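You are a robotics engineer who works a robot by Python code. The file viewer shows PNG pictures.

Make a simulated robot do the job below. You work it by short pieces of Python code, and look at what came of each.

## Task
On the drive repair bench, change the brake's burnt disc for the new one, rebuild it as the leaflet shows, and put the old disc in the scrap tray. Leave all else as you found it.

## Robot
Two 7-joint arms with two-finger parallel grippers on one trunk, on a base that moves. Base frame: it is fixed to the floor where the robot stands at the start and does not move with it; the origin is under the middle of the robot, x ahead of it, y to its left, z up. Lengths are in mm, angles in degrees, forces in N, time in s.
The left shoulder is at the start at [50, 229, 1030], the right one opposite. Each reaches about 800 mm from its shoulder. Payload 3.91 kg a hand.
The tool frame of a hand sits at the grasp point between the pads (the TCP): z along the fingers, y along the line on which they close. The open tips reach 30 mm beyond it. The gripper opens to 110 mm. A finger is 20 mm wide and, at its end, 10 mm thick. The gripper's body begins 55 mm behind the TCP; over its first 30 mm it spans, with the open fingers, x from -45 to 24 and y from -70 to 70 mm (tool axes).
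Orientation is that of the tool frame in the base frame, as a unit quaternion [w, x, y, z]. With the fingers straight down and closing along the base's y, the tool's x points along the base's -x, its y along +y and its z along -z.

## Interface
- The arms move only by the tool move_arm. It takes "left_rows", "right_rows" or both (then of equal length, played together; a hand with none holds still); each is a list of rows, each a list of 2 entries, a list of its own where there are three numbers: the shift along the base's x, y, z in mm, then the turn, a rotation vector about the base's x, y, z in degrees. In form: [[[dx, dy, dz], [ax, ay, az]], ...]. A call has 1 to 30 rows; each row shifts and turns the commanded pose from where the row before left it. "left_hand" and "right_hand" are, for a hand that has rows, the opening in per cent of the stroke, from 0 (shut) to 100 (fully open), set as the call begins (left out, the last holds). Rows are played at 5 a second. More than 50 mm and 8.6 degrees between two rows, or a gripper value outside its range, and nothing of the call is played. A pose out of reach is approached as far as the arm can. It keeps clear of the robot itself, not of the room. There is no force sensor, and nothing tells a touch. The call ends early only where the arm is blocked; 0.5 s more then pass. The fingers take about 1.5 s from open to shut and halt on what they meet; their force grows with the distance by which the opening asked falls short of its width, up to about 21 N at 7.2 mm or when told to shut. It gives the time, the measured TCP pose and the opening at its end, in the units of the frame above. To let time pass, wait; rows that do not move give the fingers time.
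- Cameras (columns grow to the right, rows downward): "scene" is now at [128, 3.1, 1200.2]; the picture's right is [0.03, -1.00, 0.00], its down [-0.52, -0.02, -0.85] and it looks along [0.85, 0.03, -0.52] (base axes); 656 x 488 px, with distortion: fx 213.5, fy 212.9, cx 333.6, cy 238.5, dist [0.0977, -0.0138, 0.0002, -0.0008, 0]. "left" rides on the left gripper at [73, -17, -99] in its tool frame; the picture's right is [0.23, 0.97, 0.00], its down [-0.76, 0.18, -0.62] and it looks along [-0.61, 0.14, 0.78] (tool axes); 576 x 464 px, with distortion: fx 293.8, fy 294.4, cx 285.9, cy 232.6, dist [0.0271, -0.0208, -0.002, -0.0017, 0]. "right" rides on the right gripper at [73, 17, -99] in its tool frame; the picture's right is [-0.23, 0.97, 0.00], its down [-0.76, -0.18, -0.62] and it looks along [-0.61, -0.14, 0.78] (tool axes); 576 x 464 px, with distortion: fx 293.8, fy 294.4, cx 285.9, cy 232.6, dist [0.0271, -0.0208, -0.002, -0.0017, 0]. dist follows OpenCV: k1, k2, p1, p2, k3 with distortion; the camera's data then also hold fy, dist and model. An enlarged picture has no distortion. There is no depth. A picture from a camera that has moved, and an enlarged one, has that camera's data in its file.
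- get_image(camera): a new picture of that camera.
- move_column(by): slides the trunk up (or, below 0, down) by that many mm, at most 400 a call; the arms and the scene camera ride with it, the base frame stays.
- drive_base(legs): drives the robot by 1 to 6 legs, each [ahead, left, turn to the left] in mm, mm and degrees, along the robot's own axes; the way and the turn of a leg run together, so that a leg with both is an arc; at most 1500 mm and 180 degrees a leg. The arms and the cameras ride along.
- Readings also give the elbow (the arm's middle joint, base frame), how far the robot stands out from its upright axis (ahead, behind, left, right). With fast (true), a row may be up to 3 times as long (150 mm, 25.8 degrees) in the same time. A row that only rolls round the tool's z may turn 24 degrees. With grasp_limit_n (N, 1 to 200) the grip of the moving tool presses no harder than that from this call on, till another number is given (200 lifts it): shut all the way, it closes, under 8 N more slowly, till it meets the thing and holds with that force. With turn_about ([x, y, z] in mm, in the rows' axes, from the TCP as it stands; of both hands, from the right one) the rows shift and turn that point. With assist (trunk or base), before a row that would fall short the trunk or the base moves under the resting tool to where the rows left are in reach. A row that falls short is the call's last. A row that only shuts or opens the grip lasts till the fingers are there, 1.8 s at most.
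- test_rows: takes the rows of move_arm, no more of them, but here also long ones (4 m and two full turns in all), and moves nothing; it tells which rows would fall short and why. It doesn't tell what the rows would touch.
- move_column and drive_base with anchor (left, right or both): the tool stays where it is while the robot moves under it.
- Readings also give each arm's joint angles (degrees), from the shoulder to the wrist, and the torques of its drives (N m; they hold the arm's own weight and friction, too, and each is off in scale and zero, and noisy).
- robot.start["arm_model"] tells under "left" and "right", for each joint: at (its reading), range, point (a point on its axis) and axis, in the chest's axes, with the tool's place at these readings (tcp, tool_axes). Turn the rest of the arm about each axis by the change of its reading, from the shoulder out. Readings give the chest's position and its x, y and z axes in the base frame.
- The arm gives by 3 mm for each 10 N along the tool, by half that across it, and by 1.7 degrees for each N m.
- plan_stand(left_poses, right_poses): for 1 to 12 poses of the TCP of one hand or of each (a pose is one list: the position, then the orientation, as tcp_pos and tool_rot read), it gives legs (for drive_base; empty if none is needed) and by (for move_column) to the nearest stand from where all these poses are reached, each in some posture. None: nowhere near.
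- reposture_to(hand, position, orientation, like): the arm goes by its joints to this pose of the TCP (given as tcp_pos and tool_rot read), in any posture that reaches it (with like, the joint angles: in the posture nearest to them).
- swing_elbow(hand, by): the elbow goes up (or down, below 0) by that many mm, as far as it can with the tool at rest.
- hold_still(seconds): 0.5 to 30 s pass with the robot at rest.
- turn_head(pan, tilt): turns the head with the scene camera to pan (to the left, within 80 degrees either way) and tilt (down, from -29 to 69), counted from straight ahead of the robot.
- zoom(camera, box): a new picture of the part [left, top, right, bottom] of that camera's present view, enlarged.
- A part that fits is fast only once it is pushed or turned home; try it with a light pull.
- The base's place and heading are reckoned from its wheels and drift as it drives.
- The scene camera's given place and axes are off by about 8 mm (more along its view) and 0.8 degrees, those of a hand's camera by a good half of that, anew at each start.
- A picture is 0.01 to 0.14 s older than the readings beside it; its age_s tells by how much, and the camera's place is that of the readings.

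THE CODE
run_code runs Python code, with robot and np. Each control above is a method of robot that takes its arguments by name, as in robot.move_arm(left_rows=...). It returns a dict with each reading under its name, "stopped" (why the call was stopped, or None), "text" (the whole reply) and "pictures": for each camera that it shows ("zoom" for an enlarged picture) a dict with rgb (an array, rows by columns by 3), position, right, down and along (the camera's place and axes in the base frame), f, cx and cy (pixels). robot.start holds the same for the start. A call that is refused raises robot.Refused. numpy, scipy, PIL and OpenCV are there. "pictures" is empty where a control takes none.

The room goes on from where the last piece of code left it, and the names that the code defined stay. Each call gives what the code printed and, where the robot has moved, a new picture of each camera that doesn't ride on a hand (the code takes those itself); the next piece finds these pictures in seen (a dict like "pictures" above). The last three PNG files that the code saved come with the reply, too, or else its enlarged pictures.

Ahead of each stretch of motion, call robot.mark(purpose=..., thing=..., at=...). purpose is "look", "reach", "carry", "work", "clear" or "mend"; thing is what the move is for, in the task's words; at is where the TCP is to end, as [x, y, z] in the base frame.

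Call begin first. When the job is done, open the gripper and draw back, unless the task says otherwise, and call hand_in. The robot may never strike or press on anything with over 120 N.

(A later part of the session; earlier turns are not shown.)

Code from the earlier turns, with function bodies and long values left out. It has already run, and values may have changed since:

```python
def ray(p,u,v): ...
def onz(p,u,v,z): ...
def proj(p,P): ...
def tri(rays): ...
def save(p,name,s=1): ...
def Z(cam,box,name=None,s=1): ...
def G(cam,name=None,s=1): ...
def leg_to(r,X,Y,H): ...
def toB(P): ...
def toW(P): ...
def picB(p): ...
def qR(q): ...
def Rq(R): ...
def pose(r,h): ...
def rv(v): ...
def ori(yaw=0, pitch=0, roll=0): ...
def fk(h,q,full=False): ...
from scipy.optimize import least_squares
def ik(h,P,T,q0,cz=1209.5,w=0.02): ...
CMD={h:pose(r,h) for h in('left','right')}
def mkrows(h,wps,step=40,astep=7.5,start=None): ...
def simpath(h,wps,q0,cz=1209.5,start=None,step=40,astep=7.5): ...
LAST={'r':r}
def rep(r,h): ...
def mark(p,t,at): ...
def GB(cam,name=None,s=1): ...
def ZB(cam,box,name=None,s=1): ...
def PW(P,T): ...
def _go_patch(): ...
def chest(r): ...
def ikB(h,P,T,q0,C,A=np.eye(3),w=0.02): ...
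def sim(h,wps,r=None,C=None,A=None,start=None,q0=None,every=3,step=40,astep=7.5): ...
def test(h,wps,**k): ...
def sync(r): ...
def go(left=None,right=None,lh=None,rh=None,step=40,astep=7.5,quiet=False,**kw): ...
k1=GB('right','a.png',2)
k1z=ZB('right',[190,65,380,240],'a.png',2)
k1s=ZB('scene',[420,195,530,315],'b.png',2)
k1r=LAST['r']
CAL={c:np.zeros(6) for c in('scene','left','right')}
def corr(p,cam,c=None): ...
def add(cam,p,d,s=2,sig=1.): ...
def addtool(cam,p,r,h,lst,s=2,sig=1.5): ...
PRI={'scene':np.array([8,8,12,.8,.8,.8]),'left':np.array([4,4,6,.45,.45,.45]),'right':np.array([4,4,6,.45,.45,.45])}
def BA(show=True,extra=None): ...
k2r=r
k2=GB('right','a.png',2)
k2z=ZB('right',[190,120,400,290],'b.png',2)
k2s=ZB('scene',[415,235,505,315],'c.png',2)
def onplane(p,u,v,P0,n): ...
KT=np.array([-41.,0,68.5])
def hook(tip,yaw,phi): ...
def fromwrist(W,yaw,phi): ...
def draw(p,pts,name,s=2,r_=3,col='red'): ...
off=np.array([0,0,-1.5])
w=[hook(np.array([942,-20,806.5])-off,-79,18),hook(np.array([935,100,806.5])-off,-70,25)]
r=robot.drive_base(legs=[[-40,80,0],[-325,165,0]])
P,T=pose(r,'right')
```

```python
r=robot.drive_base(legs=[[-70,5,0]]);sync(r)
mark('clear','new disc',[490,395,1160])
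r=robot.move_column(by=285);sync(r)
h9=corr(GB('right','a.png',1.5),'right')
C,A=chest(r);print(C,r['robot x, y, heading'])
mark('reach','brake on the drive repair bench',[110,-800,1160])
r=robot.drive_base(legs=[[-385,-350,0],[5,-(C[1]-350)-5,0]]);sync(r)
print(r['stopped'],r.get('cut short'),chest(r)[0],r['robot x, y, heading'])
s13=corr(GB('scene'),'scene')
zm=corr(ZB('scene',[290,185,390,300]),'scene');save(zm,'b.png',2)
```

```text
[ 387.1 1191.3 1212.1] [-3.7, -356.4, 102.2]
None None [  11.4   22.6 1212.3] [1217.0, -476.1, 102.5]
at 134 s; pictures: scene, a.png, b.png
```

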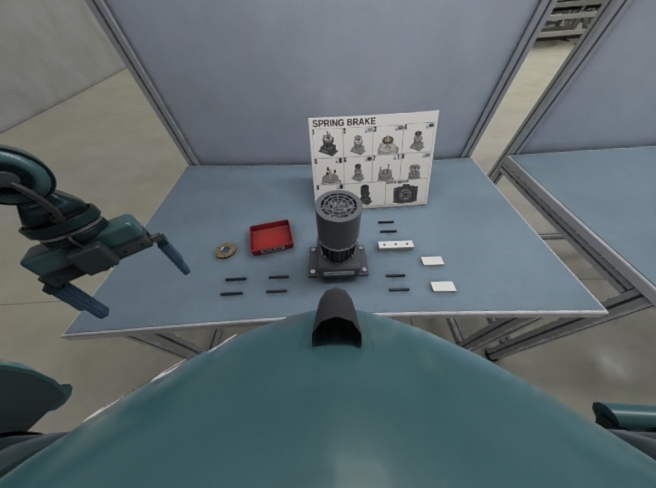

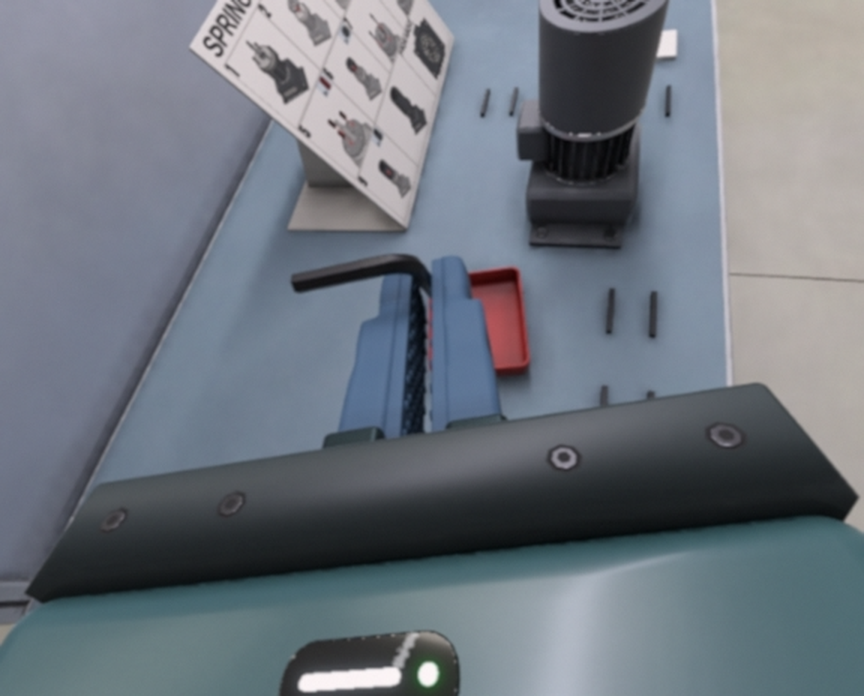

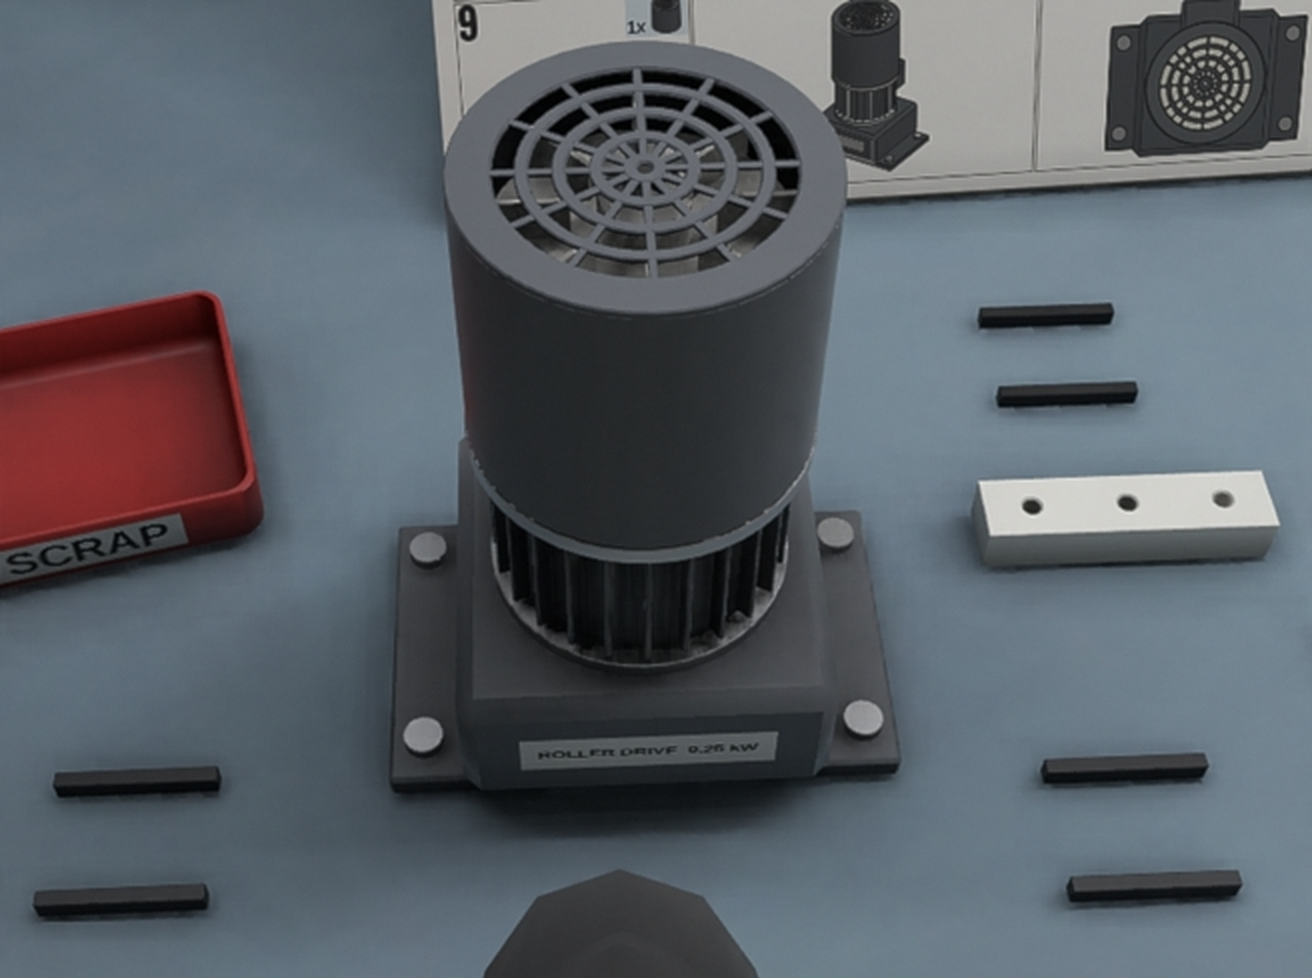

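```python
zl_=corr(ZB('scene',[200,210,310,305]),'scene');save(zl_,'a.png',2)
zr_=corr(ZB('scene',[365,210,475,305]),'scene');save(zr_,'b.png',2)
for z in(1030,1035,1040): print(z,onz(zm,645/2,167/2,z),onz(zm,445/2,185/2,z),onz(zm,847/2,175/2,z))
b=[onz(zm,u/2,v/2,813) for u,v in[(428,547),(836,531),(422,734),(863,717)]];print(b,np.mean(b,0))
print('holes',[onz(zm,u/2,v/2,820) for u,v in[(1031,506),(1127,502),(1222,498)]])
print('rests',[onz(zm,u/2,v/2,808) for u,v in[(138,776),(122,894),(1125,764),(1155,881),(1046,312),(1067,390)]])
print('disc',onz(s13,226,250,811))
```

```text
1030 [ 475.     8.6 1030. ] [ 467.9   59.5 1030. ] [ 472.3  -42.9 1030. ]
1035 [ 469.4    8.7 1035. ] [ 462.4   58.8 1035. ] [ 466.7  -42.  1035. ]
1040 [ 463.7    8.9 1040. ] [ 456.9   58.1 1040. ] [ 461.1  -41.  1040. ]
[array([514.1,  83. , 813. ]), array([522.3, -65.3, 813. ]), array([436.3,  79.8, 813. ]), array([443.8, -68.5, 813. ])] [479.1   7.3 813. ]
holes [array([ 528.8, -136. ,  820. ]), array([ 530.8, -171.2,  820. ]), array([ 532.9, -206.2,  820. ])]
rests [array([422.6, 173.8, 808. ]), array([380.2, 171.8, 808. ]), array([ 429.2, -155.3,  808. ]), array([ 386.7, -157.4,  808. ]), array([ 638.1, -159.9,  808. ]), array([ 595.8, -161.9,  808. ])]
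disc [512.3 345.6 811. ]
at 134 s; pictures: a.png, b.png
```

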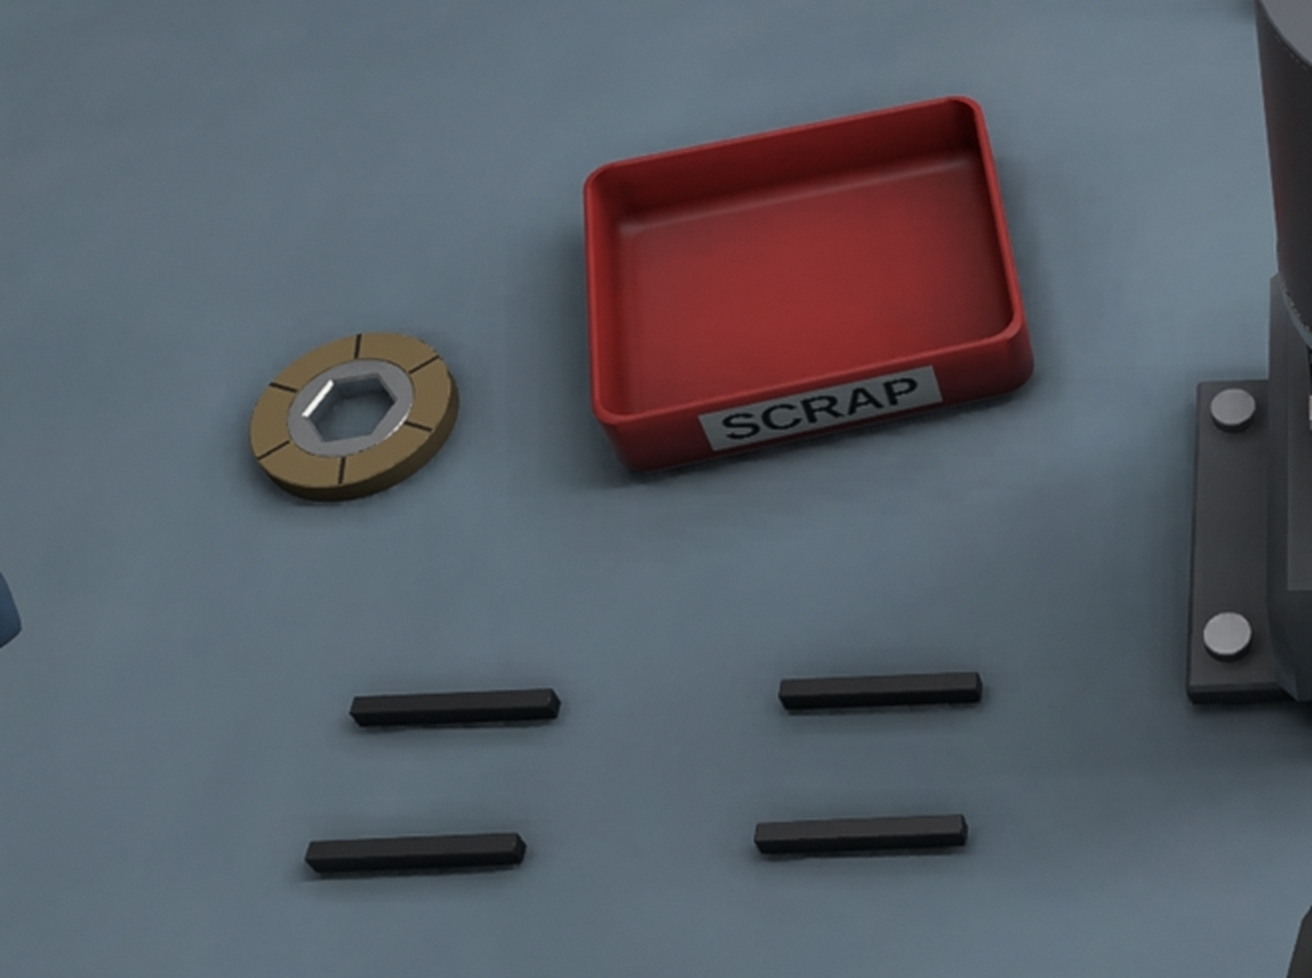

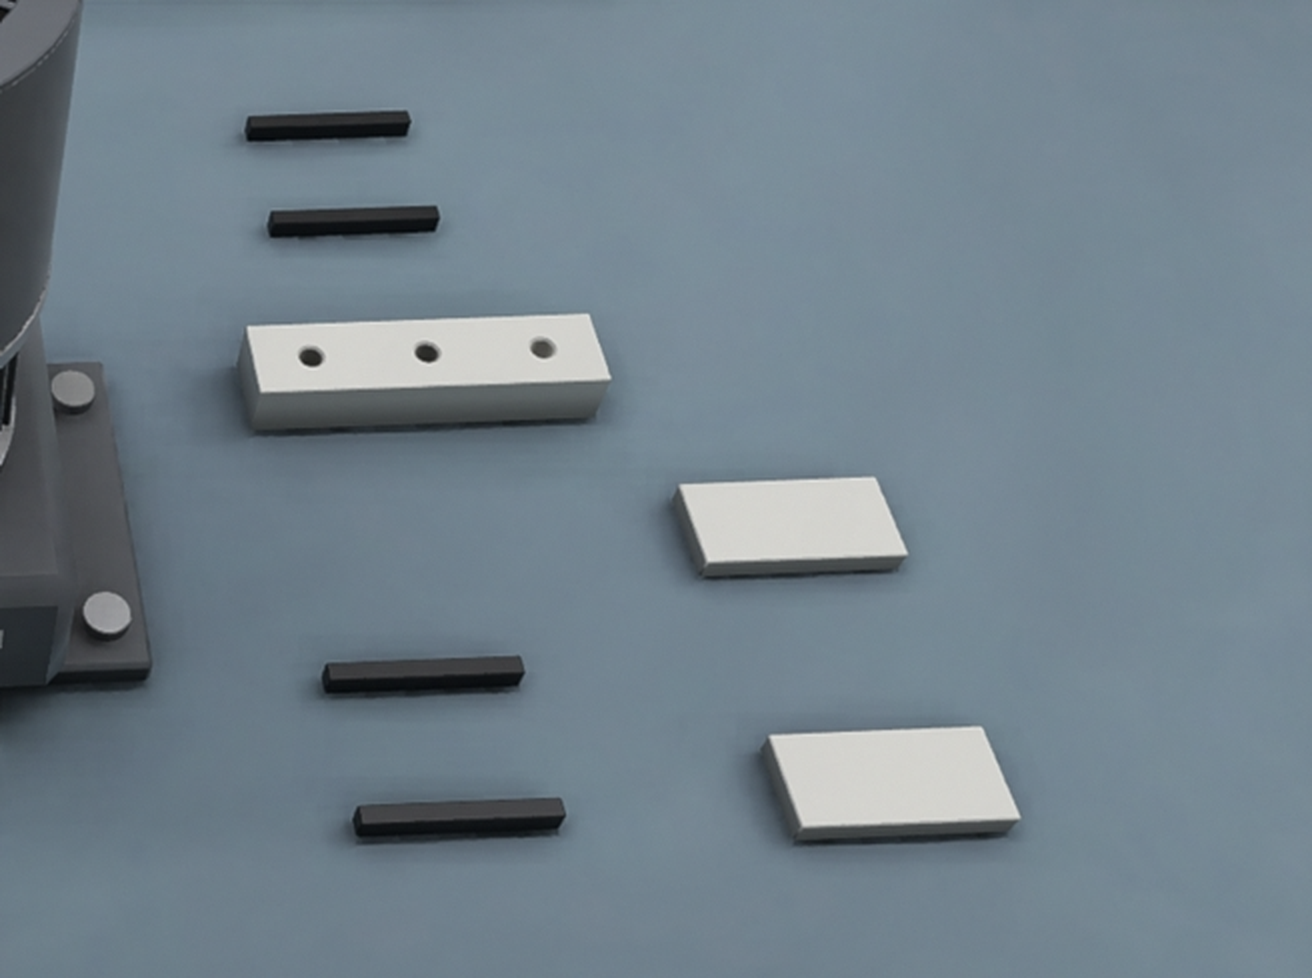

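```python
TV=ori(0,0,180)
w=[([400,200,1085],ori(15,-5,180)),([479,8,1085],TV),([479,8,1015],TV),([479,8,1135],TV),([420,440,1135],TV),([420,440,890],TV)]
sim('left',w,every=4);test('left',w)
print(LAST['r']['trunk travel left (down, up)'])
```

```text
0 [ 325.  339. 1024.] [ 36.  74. -31. 124. -83. 104.  81.] e 0.0 elb [ 129.  548. 1147.] wr [ 360.  366. 1209.]
4 [ 385.  228. 1073.] [ 67.  48. -52. 118. -87. 115.  86.] e 0.0 elb [ 267.  472. 1138.] wr [ 406.  236. 1262.]
8 [ 439.  104. 1085.] [ 78.  24. -63. 101. -95. 114.  81.] e 0.0 elb [ 346.  364. 1159.] wr [ 448.  106. 1275.]
12 [ 479.    8. 1050.] [  79.    8.  -70.   83. -104.  106.   71.] e 0.0 elb [ 366.  275. 1160.] wr [ 479.    8. 1240.]
16 [ 479.    8. 1135.] [ 88.   5. -65.  79. -98. 114.  71.] e 0.0 elb [ 371.  263. 1208.] wr [ 479.    8. 1325.]
20 [ 458.  165. 1135.] [ 85.  33. -63. 100. -90. 115.  66.] e 0.0 elb [ 330.  406. 1198.] wr [ 458.  165. 1325.]
24 [ 436.  322. 1135.] [ 82.  59. -59. 106. -87. 115.  47.] e 0.0 elb [ 236.  508. 1198.] wr [ 436.  322. 1325.]
28 [ 420.  440. 1100.] [ 76.  75. -59. 103. -90. 108.  26.] e 0.0 elb [ 154.  548. 1199.] wr [ 420.  440. 1290.]
32 [420. 440. 960.] [ 61.  77. -68. 103. -98.  86.  25.] e 0.0 elb [ 141.  550. 1176.] wr [ 420.  440. 1150.]
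34 [420. 440. 890.] [  55.   74.  -72.   99. -102.   76.   25.] e 0.0 elb [ 149.  545. 1157.] wr [ 420.  440. 1080.]
every row is in reach
[-432.0, 71.0]
at 134 s; pictures: scene
```

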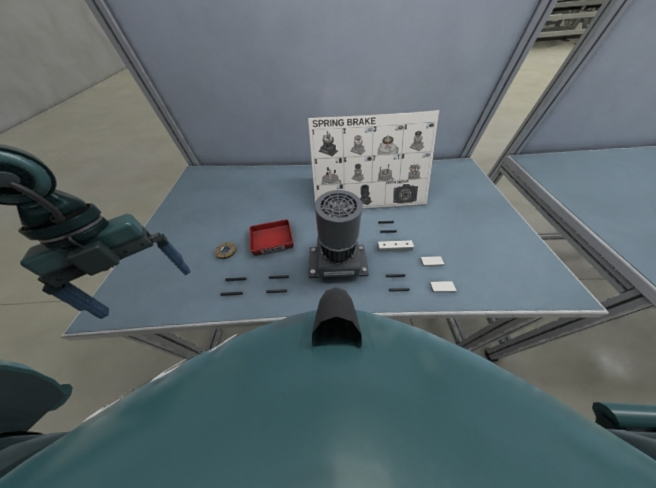

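```python
mark('reach','fan cowl',[479,8,1015])
r=robot.move_column(by=55);sync(r)
r=go(left=[([410,190,1090],ori(15,-5,180)),([479,8,1080],TV)],lh=100)
c1r=r;c1=GB('left','a.png',2);c1z=ZB('left',[130,60,450,290],'b.png',2);c1s=ZB('scene',[285,150,395,300],'c.png',2)
```

```text
left P [ 481.6    6.7 1082.6] err [ 2.6 -1.3  2.6] rot [ 0.  0. -0.] gap 110.0 q [ 82.   9. -79.  82. -99.  99.  71.]
at 138 s; pictures: scene, a.png, b.png, c.png
```

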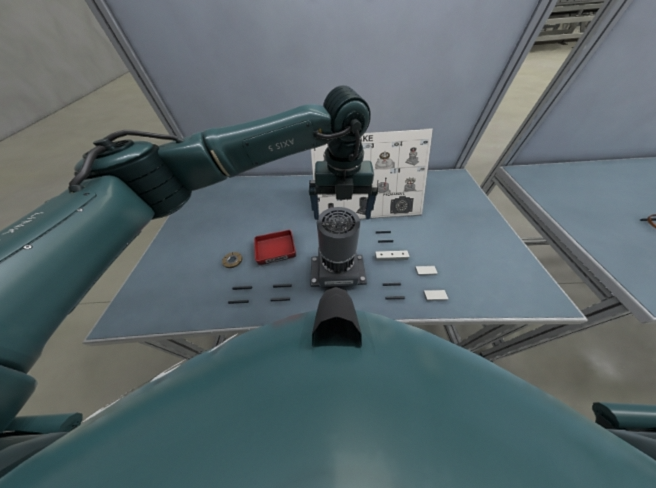

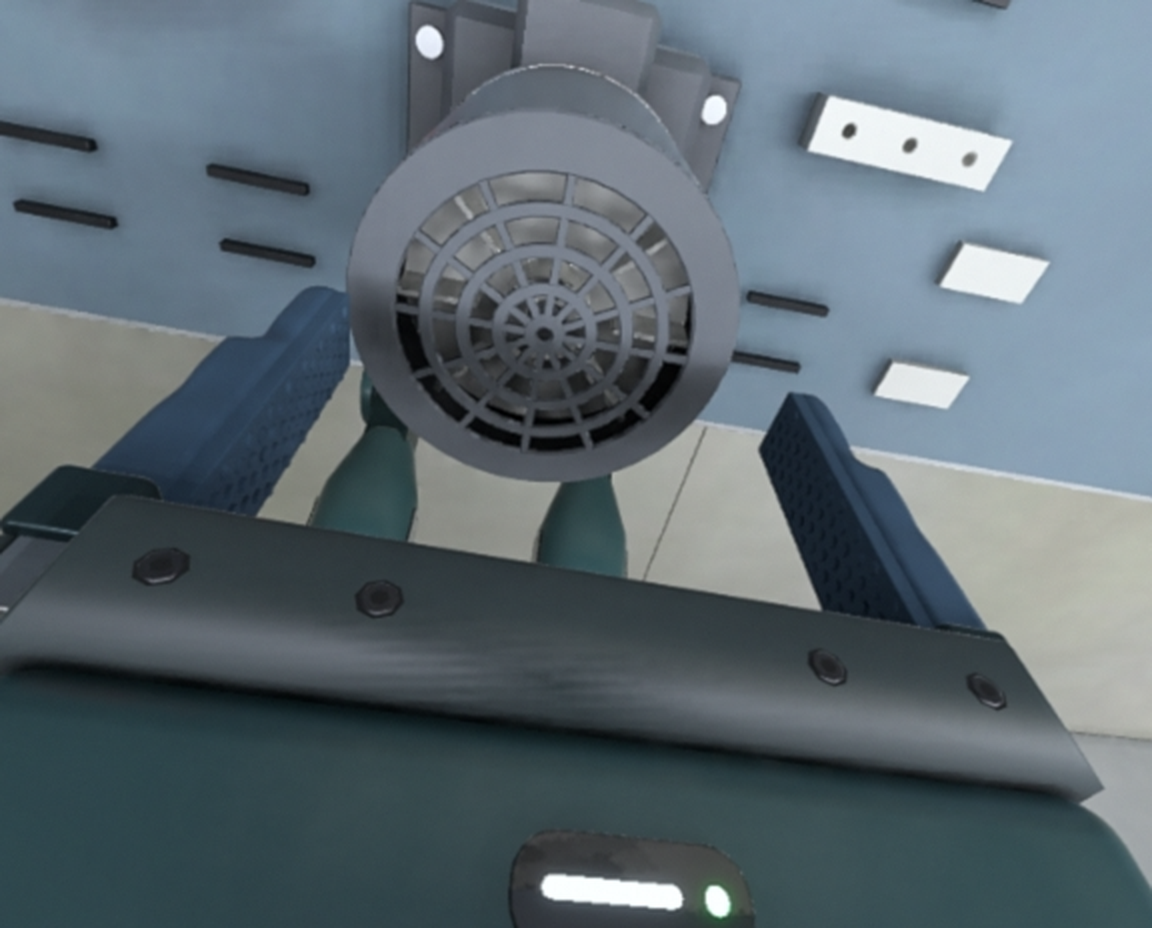

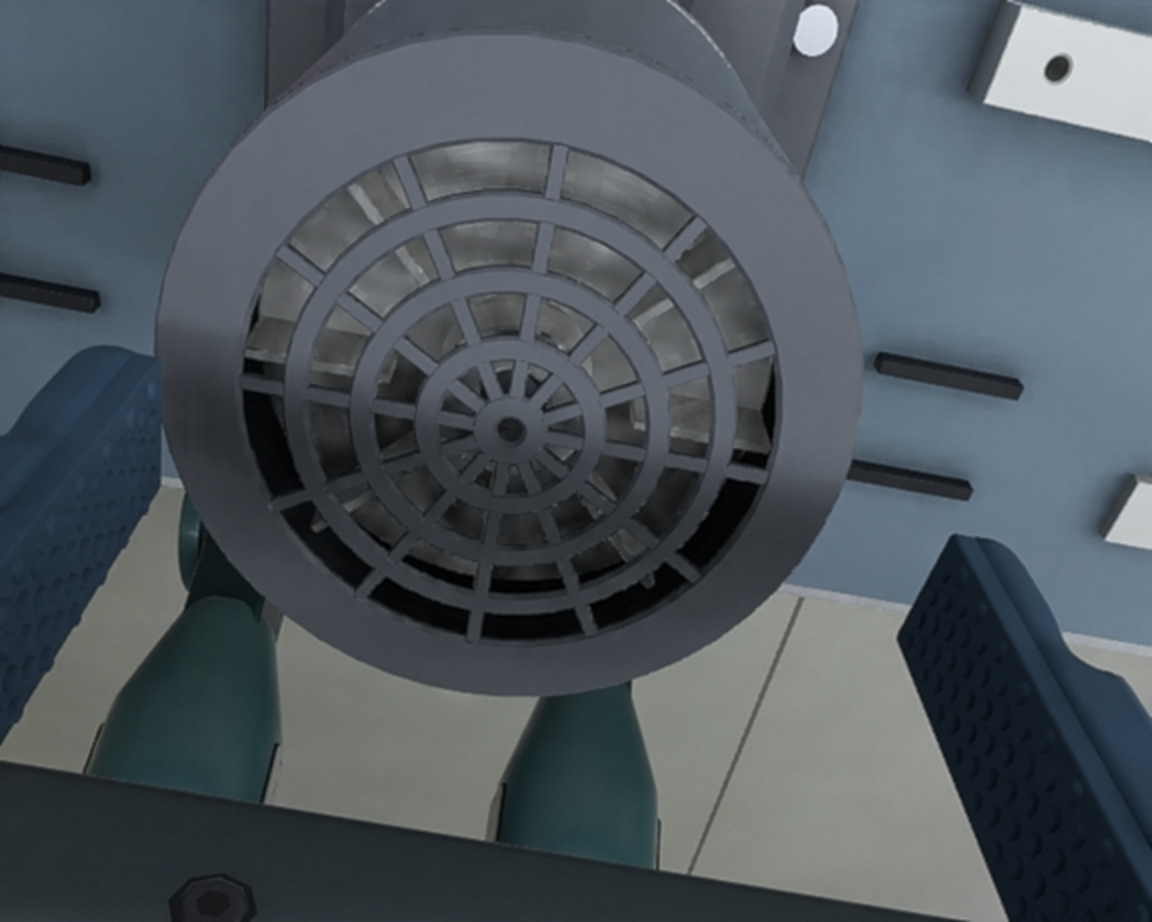

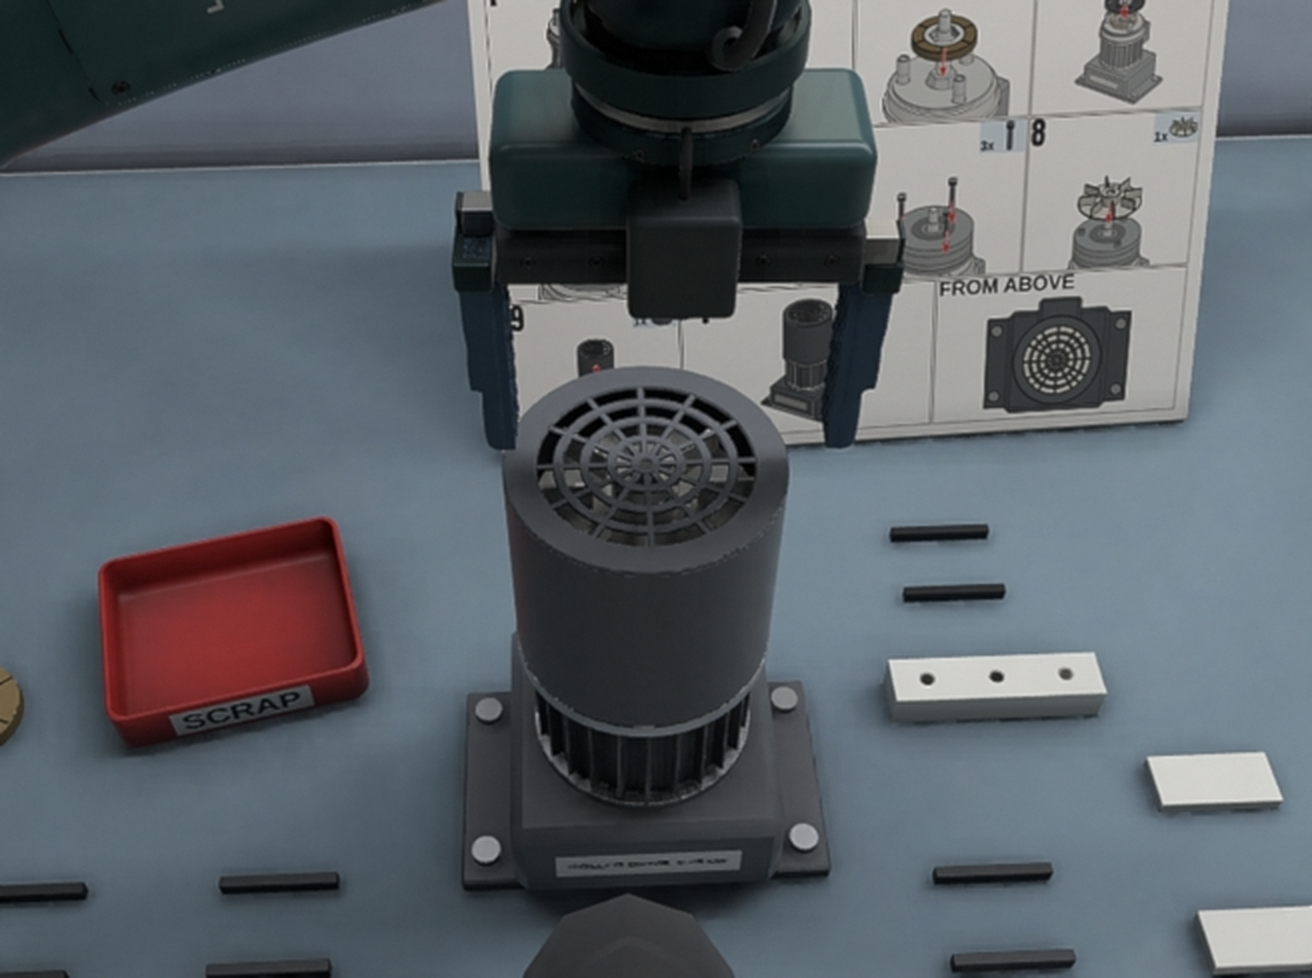

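```python
add('left',c1z,dict(G=(510,429),B2=(816,30),h1=(1058,68)))
add('left',c1,dict(B1=(429,42),h2=(910,146),h3=(969,159),f1=(964,242),f2=(1049,261),f3=(1020,304),n3=(946,409),n2=(969,378)),sig=.6)
add('scene',c1s,dict(G=(646,464),B1=(488,709),B2=(784,697),h1=(927,679),h2=(996,676),h3=(1066,673),f1=(1152,757),f2=(1265,752),f3=(1283,801)))
addtool('left',c1z,c1r,'left',[((9.5,55,29.5),(955,536)),((-9.5,55,29.5),(898,637))],sig=1.5)
addtool('left',c1,c1r,'left',[((9.5,-55,29.5),(348,293)),((-9.5,-55,29.5),(349,364))],sig=.8)
addtool('scene',c1s,c1r,'left',[((-9.5,55,29.5),(826,446)),((-9.5,-55,29.5),(514,449))],sig=1.5)
def extra(X): return [(X[k][2]-808.7)/1 for k in('f1','f2','f3')]
X=BA(extra=extra)
def fitcircle(p,uv,z,s=2):
    Q=np.array([onz(p,u/s,v/s,z) for u,v in uv])[:,:2]
    x=np.linalg.lstsq(np.c_[2*Q,np.ones(len(Q))],(Q**2).sum(1),rcond=None)[0];R=np.sqrt(x[2]+x[0]**2+x[1]**2)
    return np.r_[x[:2],z],R,np.std(np.linalg.norm(Q-x[:2],axis=1))
print(fitcircle(corr(c1z,'left'),[(157,340),(861,390),(520,694),(510,33),(230,158),(800,182),(790,582),(250,578)],X['G'][2]))
print(pose(c1r,'left')[0])
```

```text
scene [-3.18 -2.02 -5.03 -1.08  0.08  0.25]
left [-0.4  -0.85 -1.54 -0.23 -0.09 -0.49]
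right [-0.21 -1.34 -2.86 -0.66 -0.05  0.09]
B1 [516.7  90.2 816.6]
B2 [523.2 -60.4 816.6]
F1 [ 452.  -252.3  808. ]
F2 [ 453.3 -311.7  808.5]
F3 [ 425.4 -311.8  808.2]
F4 [ 424.8 -252.6  808.1]
G [ 481.8   14.9 1032.6]
H2 [ 495.7 -183.7  818.3]
H3 [ 496.  -219.2  819.4]
M [ 397.1 -297.2  813.9]
N1 [ 368.5 -253.   808.7]
N2 [ 369.6 -312.4  807.8]
N3 [ 341.8 -312.3  808.7]
N4 [ 341.4 -253.   808.1]
f1 [ 491.9 -241.2  808.2]
f2 [ 494.6 -299.9  808.6]
f3 [ 466.2 -300.7  809.1]
h1 [ 531.3 -133.7  820.5]
h2 [ 532.5 -169.2  821.5]
h3 [ 534.4 -205.2  820.8]
rms 0.92
  big right [ 426.3 -274.8  885.3] (148.5, 316.0) [3.  0.9]
  big right [ 406.3 -274.7  885.2] (179.5, 397.5) [4.2 2. ]
  big right [ 415.4 -310.1  817.5] (330.5, 130.5) [-4.1 -2.4]
  big right [ 415.5 -282.5  817.6] (173.5, 165.0) [ 0.4 -4. ]
(array([ 481.4,   14.4, 1032.6]), np.float64(53.15547713346863), np.float64(0.3652340251233893))
[ 481.6    6.7 1082.6]
at 138 s; pictures: none, as the robot has not moved
```

```python
def rel(h,d,T=None,step=20,**k):
    w=[(CMD[h][0]+np.array(d,float),T,step)]
    return go(**{h:w},**k)
r=rel('left',[0,7.8,-14])
c2r=r;c2=GB('left');c2z=ZB('left',[140,80,430,300],'a.png',2);c2s=ZB('scene',[305,180,380,245],'b.png',2)
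```

```text
left P [ 480.4   14.6 1068.4] err [ 1.4 -1.2  2.4] rot [-0.1 -0.1  0.1] gap 110.0 q [  81.   10.  -80.   83. -100.   98.   71.]
at 139 s; pictures: scene, a.png, b.png
```

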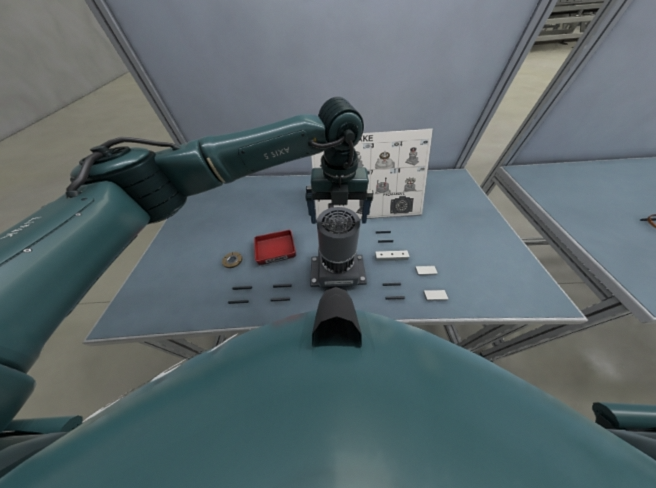

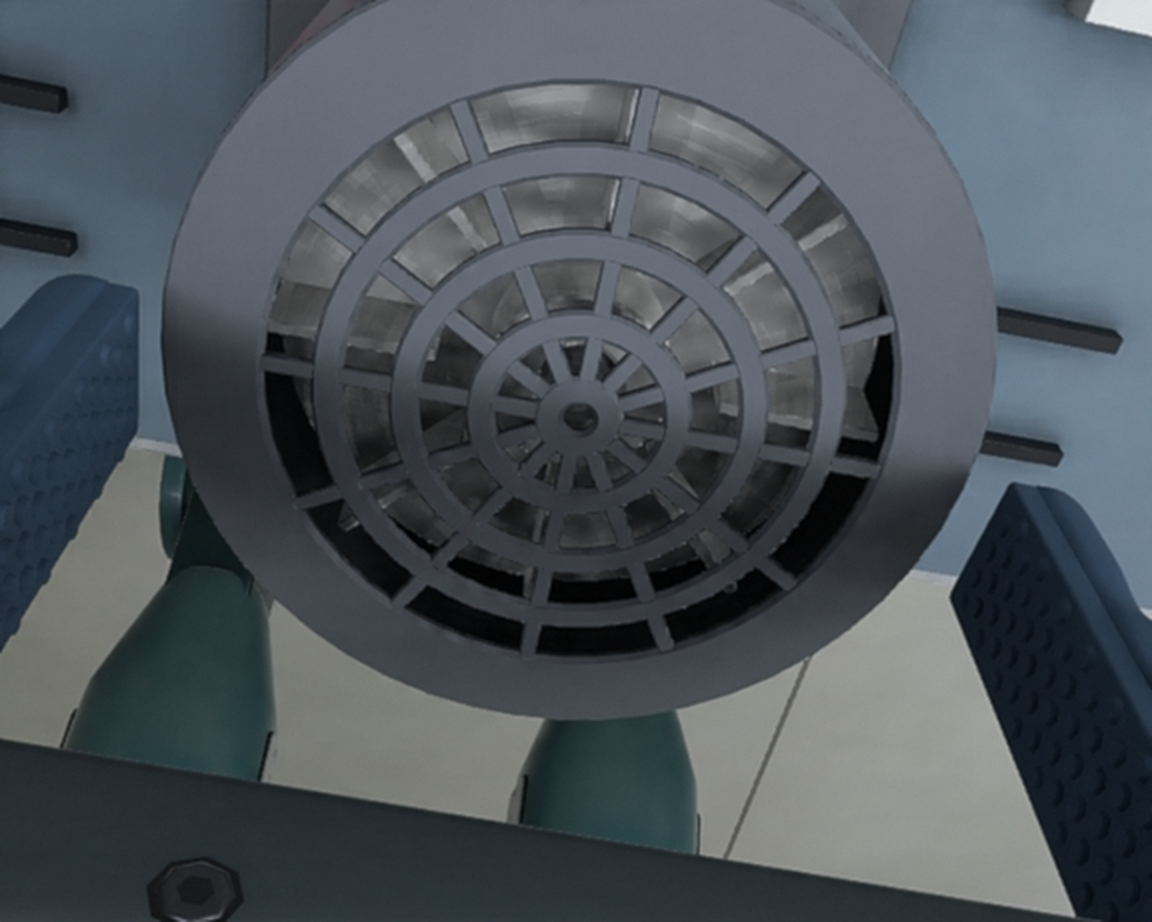

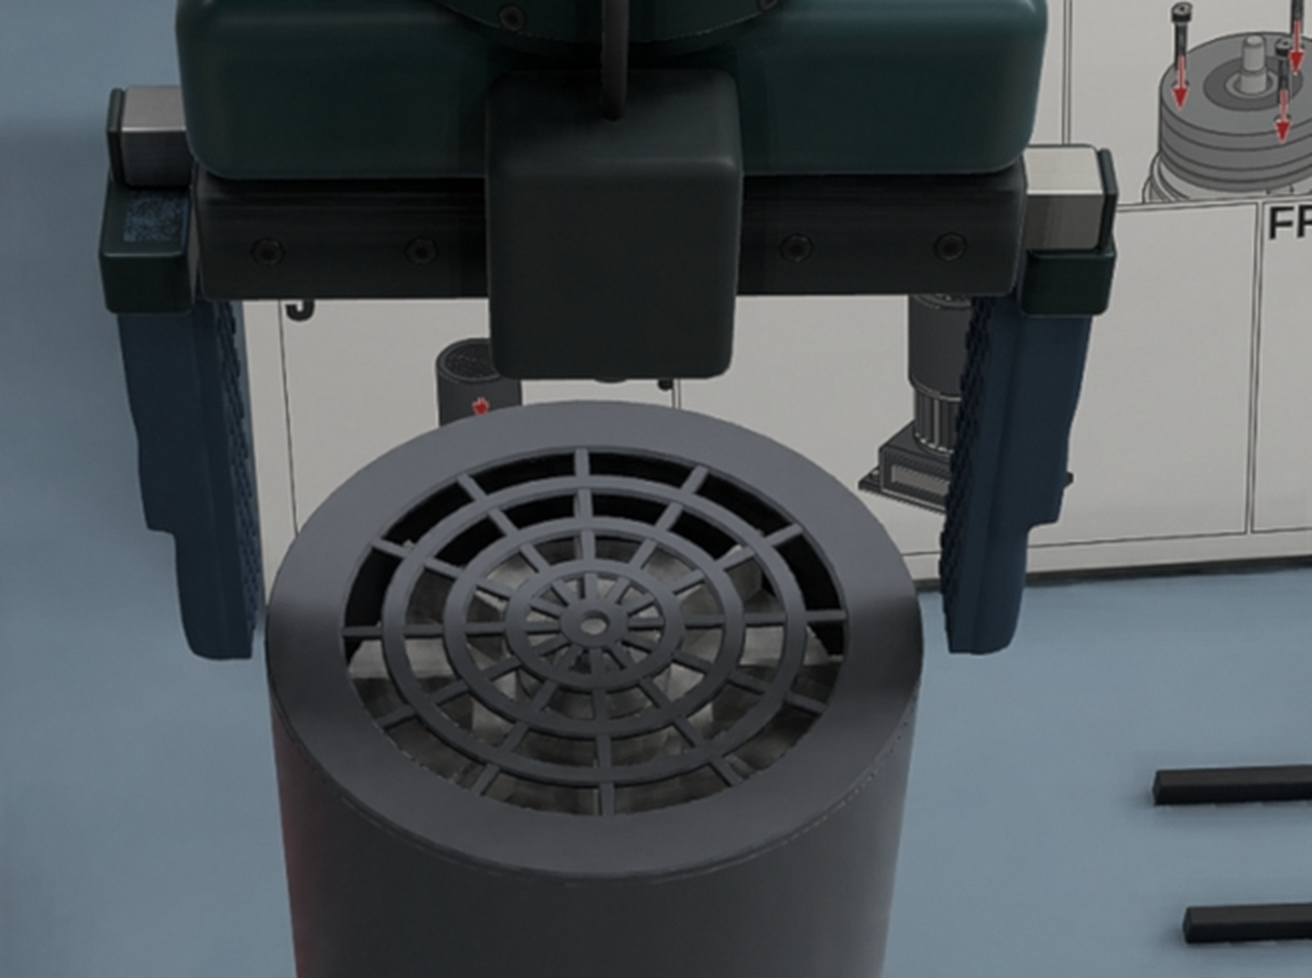

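```python
from scipy.sparse import lil_matrix
def fastproj(p,P,pos,R):
    c=(np.atleast_2d(P)-pos)@R;x=c[:,0]/c[:,2];y=c[:,1]/c[:,2]
    if p.get('dist') is not None:
        k1,k2,p1,p2,k3=p['dist'];r2=x*x+y*y;k=1+k1*r2+k2*r2*r2+k3*r2**3
        x,y=x*k+2*p1*x*y+p2*(r2+2*x*x),y*k+p1*(r2+2*y*y)+2*p2*x*y
    return np.c_[p['f']*x+p['cx'],p.get('fy',p['f'])*y+p['cy']]
def camR(p):
    if '_R' not in p:
        R=np.stack([p['right'],p['down'],p['along']],1).astype(float);U,_,Vt=np.linalg.svd(R);p['_R']=U@Vt
    return p['_R']
EP={};O2=[]
def ep(r):
    k=round(r['time'],2)
    if k not in EP: EP[k]=r
    return k
def ob(cam,p,r,d={},tool=[],hand=None,s=2,sig=1.):
    e=ep(r);hand=hand or (cam if cam!='scene' else None)
    for k,(u,v) in d.items(): O2.append(dict(cam=cam,p=p,e=e,id=k,uv=(np.array([u,v],float)-(s-1)/2)/s,sig=sig))
    for (sx,sy),(u,v) in tool: O2.append(dict(cam=cam,p=p,e=e,hand=hand,t=(sx,sy,r[hand+'_finger_gap']/2),uv=(np.array([u,v],float)-(s-1)/2)/s,sig=sig*1.3))
FING=np.array([9.7,0.,30.])
NU={};PTS={}
def BA2(extra=None,show=True,only=None):
    global FING
    cnt={}
    for o in O2:
        if 'id' in o: cnt[o['id']]=cnt.get(o['id'],0)+1
    ids=[k for k in cnt if cnt[k]>1];obs=[o for o in O2 if 't' in o or o['id'] in ids]
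    nus=sorted({(o['e'],o['cam']) for o in obs}|{(o['e'],o['hand']) for o in obs if 't' in o})
    cams=list(CAL);n0=21;n1=n0+6*len(nus);ni={k:n0+6*i for i,k in enumerate(nus)};pi={k:n1+3*i for i,k in enumerate(ids)}
    X0=[PTS[k] if k in PTS else tri([ray(corr(o['p'],o['cam']),*o['uv']) for o in obs if o.get('id')==k])[0] for k in ids]
    x0=np.r_[np.concatenate([CAL[c] for c in cams]),FING,np.concatenate([NU.get(k,np.zeros(6)) for k in nus]),np.ravel(X0)]
    PS={(e,h):pose(EP[e],h) for e,h in nus if h!='scene'}
    sn=np.array([1.,1,1,.15,.15,.15])
    def f(x):
        res=[];cc={};RN={k:rv(x[i+3:i+6]) for k,i in ni.items()}
        for o in obs:
            cam,p,e=o['cam'],o['p'],o['e']
            if id(p) not in cc:
                c=x[6*cams.index(cam):][:6];R=camR(p);pos=p['position']+R@c[:3];R=R@rv(c[3:])
                piv=PS[(e,cam)][0] if cam!='scene' else pos
                Rn=RN[(e,cam)];cc[id(p)]=(piv+Rn@(pos-piv)+x[ni[(e,cam)]:][:3],Rn@R)
            if 't' in o:
                k=(e,o['hand']);P,T=PS[k];sx,sy,g=o['t'];Q=P+x[ni[k]:][:3]+RN[k]@T@np.array([sx*x[18],sy*(g+x[19]),x[20]])
            else: Q=x[pi[o['id']]:][:3]
            res.append((fastproj(p,Q,*cc[id(p)])[0]-o['uv'])/o['sig'])
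        ex=extra({k:x[i:i+3] for k,i in pi.items()}) if extra else []
        return np.r_[np.concatenate(res),np.concatenate([x[6*i:6*i+6]/PRI[c] for i,c in enumerate(cams)]),(x[18:21]-[10,0,30])/[.7,.7,.3],(x[n0:n1].reshape(-1,6)/sn).ravel(),ex]
    s=least_squares(f,x0,method='lm');x=s.x
    for i,c in enumerate(cams): CAL[c]=x[6*i:6*i+6]
    FING=x[18:21]
    for k,i in ni.items(): NU[k]=x[i:i+6]
    for k,i in pi.items(): PTS[k]=x[i:i+3]
    rs=s.fun[:2*len(obs)].reshape(-1,2)
    if show:
        for c in cams: print(c,np.array2string(CAL[c],precision=2))
        print('fing',np.array2string(FING,precision=2),'rms',np.sqrt((rs**2).mean()).round(2))
        for o,e in zip(obs,rs):
            if np.abs(e).max()>2.5: print('  big',o['cam'],o['e'],o.get('id',o.get('t')),e)
        for k in (only or ids): print(k,PTS[k])
        for k in nus[-4:]: print(k,np.array2string(NU[k],precision=2))
ob('right',k1z,k1r,dict(F1=(149,184),F2=(609,52),F3=(656,284),F4=(230,389),N1=(362,731),N2=(733,646),N3=(763,795),N4=(416,862),M=(595,523)),[((1,1),(830,518)),((1,-1),(297,632)),((-1,-1),(359,795))])
ob('scene',k1s,k1r,dict(F1=(311,584),F2=(474,582),F3=(499,649),F4=(330,651),N1=(382,799),N2=(560,797),N3=(591,877),N4=(402,879),M=(492,714),H3=(198,465),H2=(101,466)),[((1,1),(643,525)),((-1,1),(668,575)),((-1,-1),(503,576))],hand='right')
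ob('right',k1,k1r,dict(H3=(224,75),H2=(116,110)),sig=.6)
ob('right',k2z,k2r,dict(F3=(637,104),M=(533,302),N1=(215,402)),[((1,1),(661,261)),((1,-1),(347,330)),((-1,-1),(405,495))],sig=1.3)
ob('right',k2,k2r,dict(F1=(301,287),F2=(598,216),F4=(374,334)),sig=.7)
ob('scene',k2s,k2r,dict(F1=(300,386),F3=(586,484),F4=(331,486),N1=(407,710),N2=(674,707),N3=(722,826),N4=(444,828),M=(574,581),H3=(132,207)),[((1,1),(618,502)),((-1,1),(666,524)),((-1,-1),(534,524))],hand='right')
ob('left',c1z,c1r,dict(G=(510,429),B2=(816,30),h1=(1058,68)),[((1,1),(955,536)),((-1,1),(898,637))])
ob('left',c1,c1r,dict(B1=(429,42),h2=(910,146),h3=(969,159),f1=(964,242),f2=(1049,261),f3=(1020,304)),sig=.6)
ob('scene',c1s,c1r,dict(G=(646,464),B1=(488,709),B2=(784,697),h1=(927,679),h2=(996,676),h3=(1066,673),f1=(1152,757),f2=(1265,752),f3=(1283,801)),[((-1,1),(826,446)),((-1,-1),(514,449))],hand='left')
ob('left',c2z,c2r,dict(G=(578,418)),[((1,1),(1012,484)),((-1,1),(951,597)),((1,-1),(137,290)),((-1,-1),(137,432))])
ob('scene',c2s,c2r,dict(G=(594,625)),[((-1,1),(952,653)),((-1,-1),(250,658)),((1,1),(940,585))],hand='left',sig=1.3)
def extra(X): return [(X[k][2]-X['F1'][2])/.7 for k in('f1','f2','f3','F2','F3','F4','N1','N2','N3','N4')]
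BA2(extra,only=['G','B1','B2','h1','h2','h3','f1','f2','f3','M'])
P,T=pose(c2r,'left');print(PTS['G']-(P+NU[(ep(c2r),'left')][:3]))
```

```text
scene [-2.49  5.04 -8.73 -0.33 -0.08  0.12]
left [-0.65  1.3  -2.81  0.2   0.15 -0.71]
right [ 0.24  0.6  -3.59 -0.04 -0.21  0.09]
fing [ 9.56  0.89 29.96] rms 0.87
  big right 75.6 (1, 1, 24.75) [2.3 2.8]
  big right 75.6 (1, -1, 24.75) [1.4 2.9]
  big right 77.3 (1, 1, 13.8) [-2.  -2.5]
  big right 77.3 (1, -1, 13.8) [-1.5 -3.2]
  big right 77.3 (-1, -1, 13.8) [-1.7 -2.8]
  big left 138.5 (1, 1, 55.0) [-0.2 -2.8]
  big scene 139.1 (1, 1, 55.0) [ 0.6 -3.1]
G [ 482.6   15.3 1033.4]
B1 [519.   91.2 818.3]
B2 [526.4 -59.5 818.1]
h1 [ 534.9 -133.   821.7]
h2 [ 536.3 -168.6  822.3]
h3 [ 538.5 -204.8  821.4]
f1 [ 496.2 -241.5  807.7]
f2 [ 499.2 -300.6  807.9]
f3 [ 470.6 -301.5  808.1]
M [ 397.5 -297.1  813.5]
(138.5, 'left') [ 0.64  0.42 -0.42 -0.01 -0.03  0.03]
(138.5, 'scene') [ 0.35  0.01  0.1   0.02 -0.05 -0.03]
(139.1, 'left') [-0.98 -0.41  0.05  0.05  0.04 -0.05]
(139.1, 'scene') [-0.01 -0.02  0.34 -0.06 -0.08  0.05]
[  3.1   1.1 -35.1]
at 139 s; pictures: none, as the robot has not moved
```

```python
r=go(left=[(CMD['left'][0]+[2.3,1.1,0],None),(CMD['left'][0]+[2.3,1.1,-42],None,14)])
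c3s=ZB('scene',[305,190,380,255],'a.png',1.5)
r=go(left=[(None,None)],lh=0)
cg=r;COWL=(CMD['left'][0].copy(),pose(r,'left')[0]);c3z=ZB('left',[100,150,480,350],'b.png',1.5)
print(r['left_joint torques'])
```

```text
left P [ 481.    15.4 1025.6] err [-0.3 -1.5  1.6] rot [-0.3 -0.1 -0. ] gap 110.0 q [  77.   11.  -82.   83. -103.   93.   70.]
left P [ 480.8   13.7 1025.5] err [-0.5 -3.2  1.5] rot [-0.3 -0.1 -0. ] gap 107.9 q [  77.   11.  -82.   83. -103.   93.   70.]
[15.69, 2.12, 4.06, 0.78, -0.07, 0.71, 0.1]
at 141 s; pictures: scene, a.png, b.png
```

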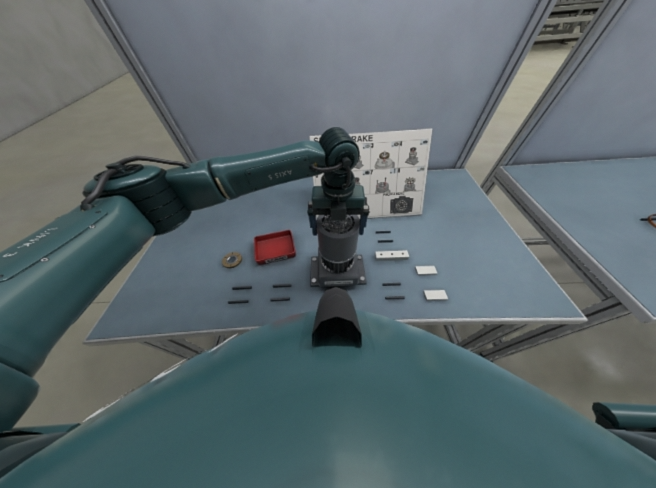

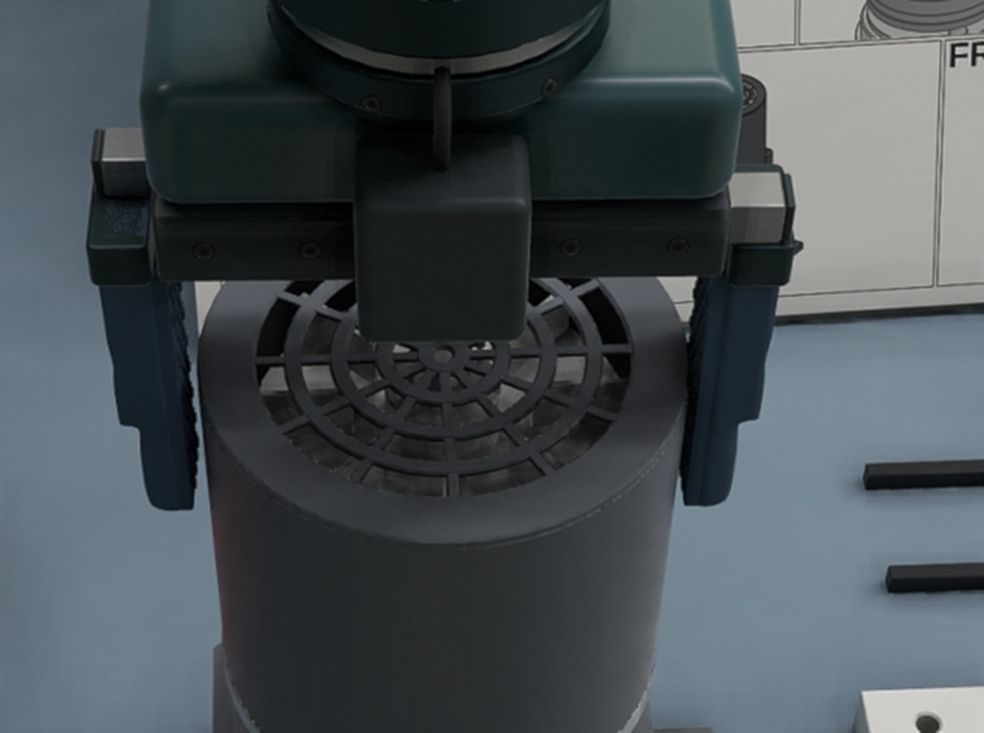

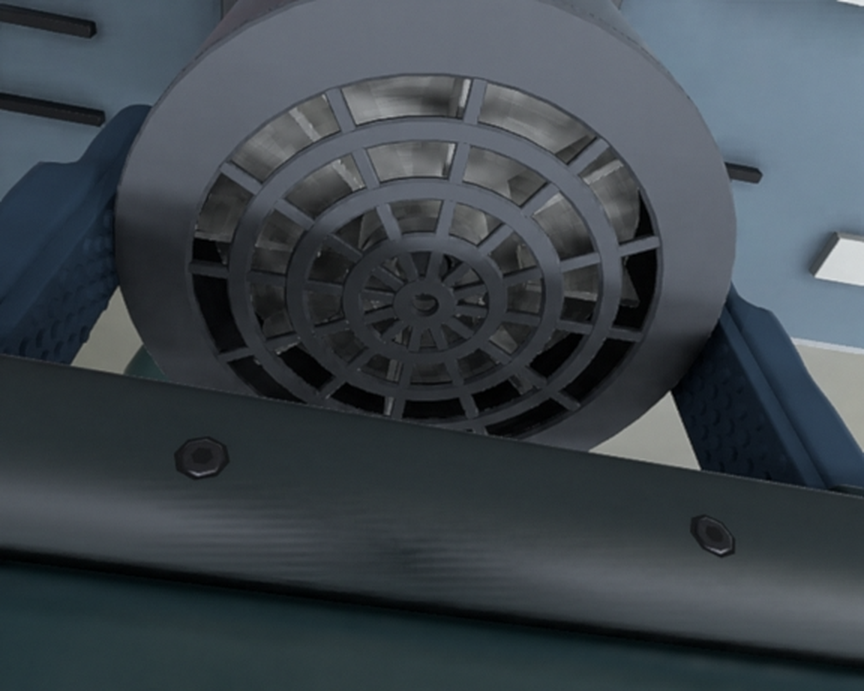

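```python
mark('work','fan cowl',[481,14,1130])
r=go(left=[(CMD['left'][0]+[0,-1.8,0],None),(CMD['left'][0]+[0,-1.8,15],None,5)])
print(r['left_joint torques'])
c4s=ZB('scene',[295,185,390,290],'a.png',1.5);c4z=ZB('left',[100,150,480,350],'b.png',1.5)
```

```text
left P [ 481.7   15.4 1040.2] err [0.4 0.3 1.2] rot [-0.2  0.  -0. ] gap 107.9 q [  79.   11.  -81.   83. -102.   95.   71.]
[17.45, -0.64, 5.28, 0.94, 0.17, 0.01, 0.06]
at 143 s; pictures: scene, a.png, b.png
```

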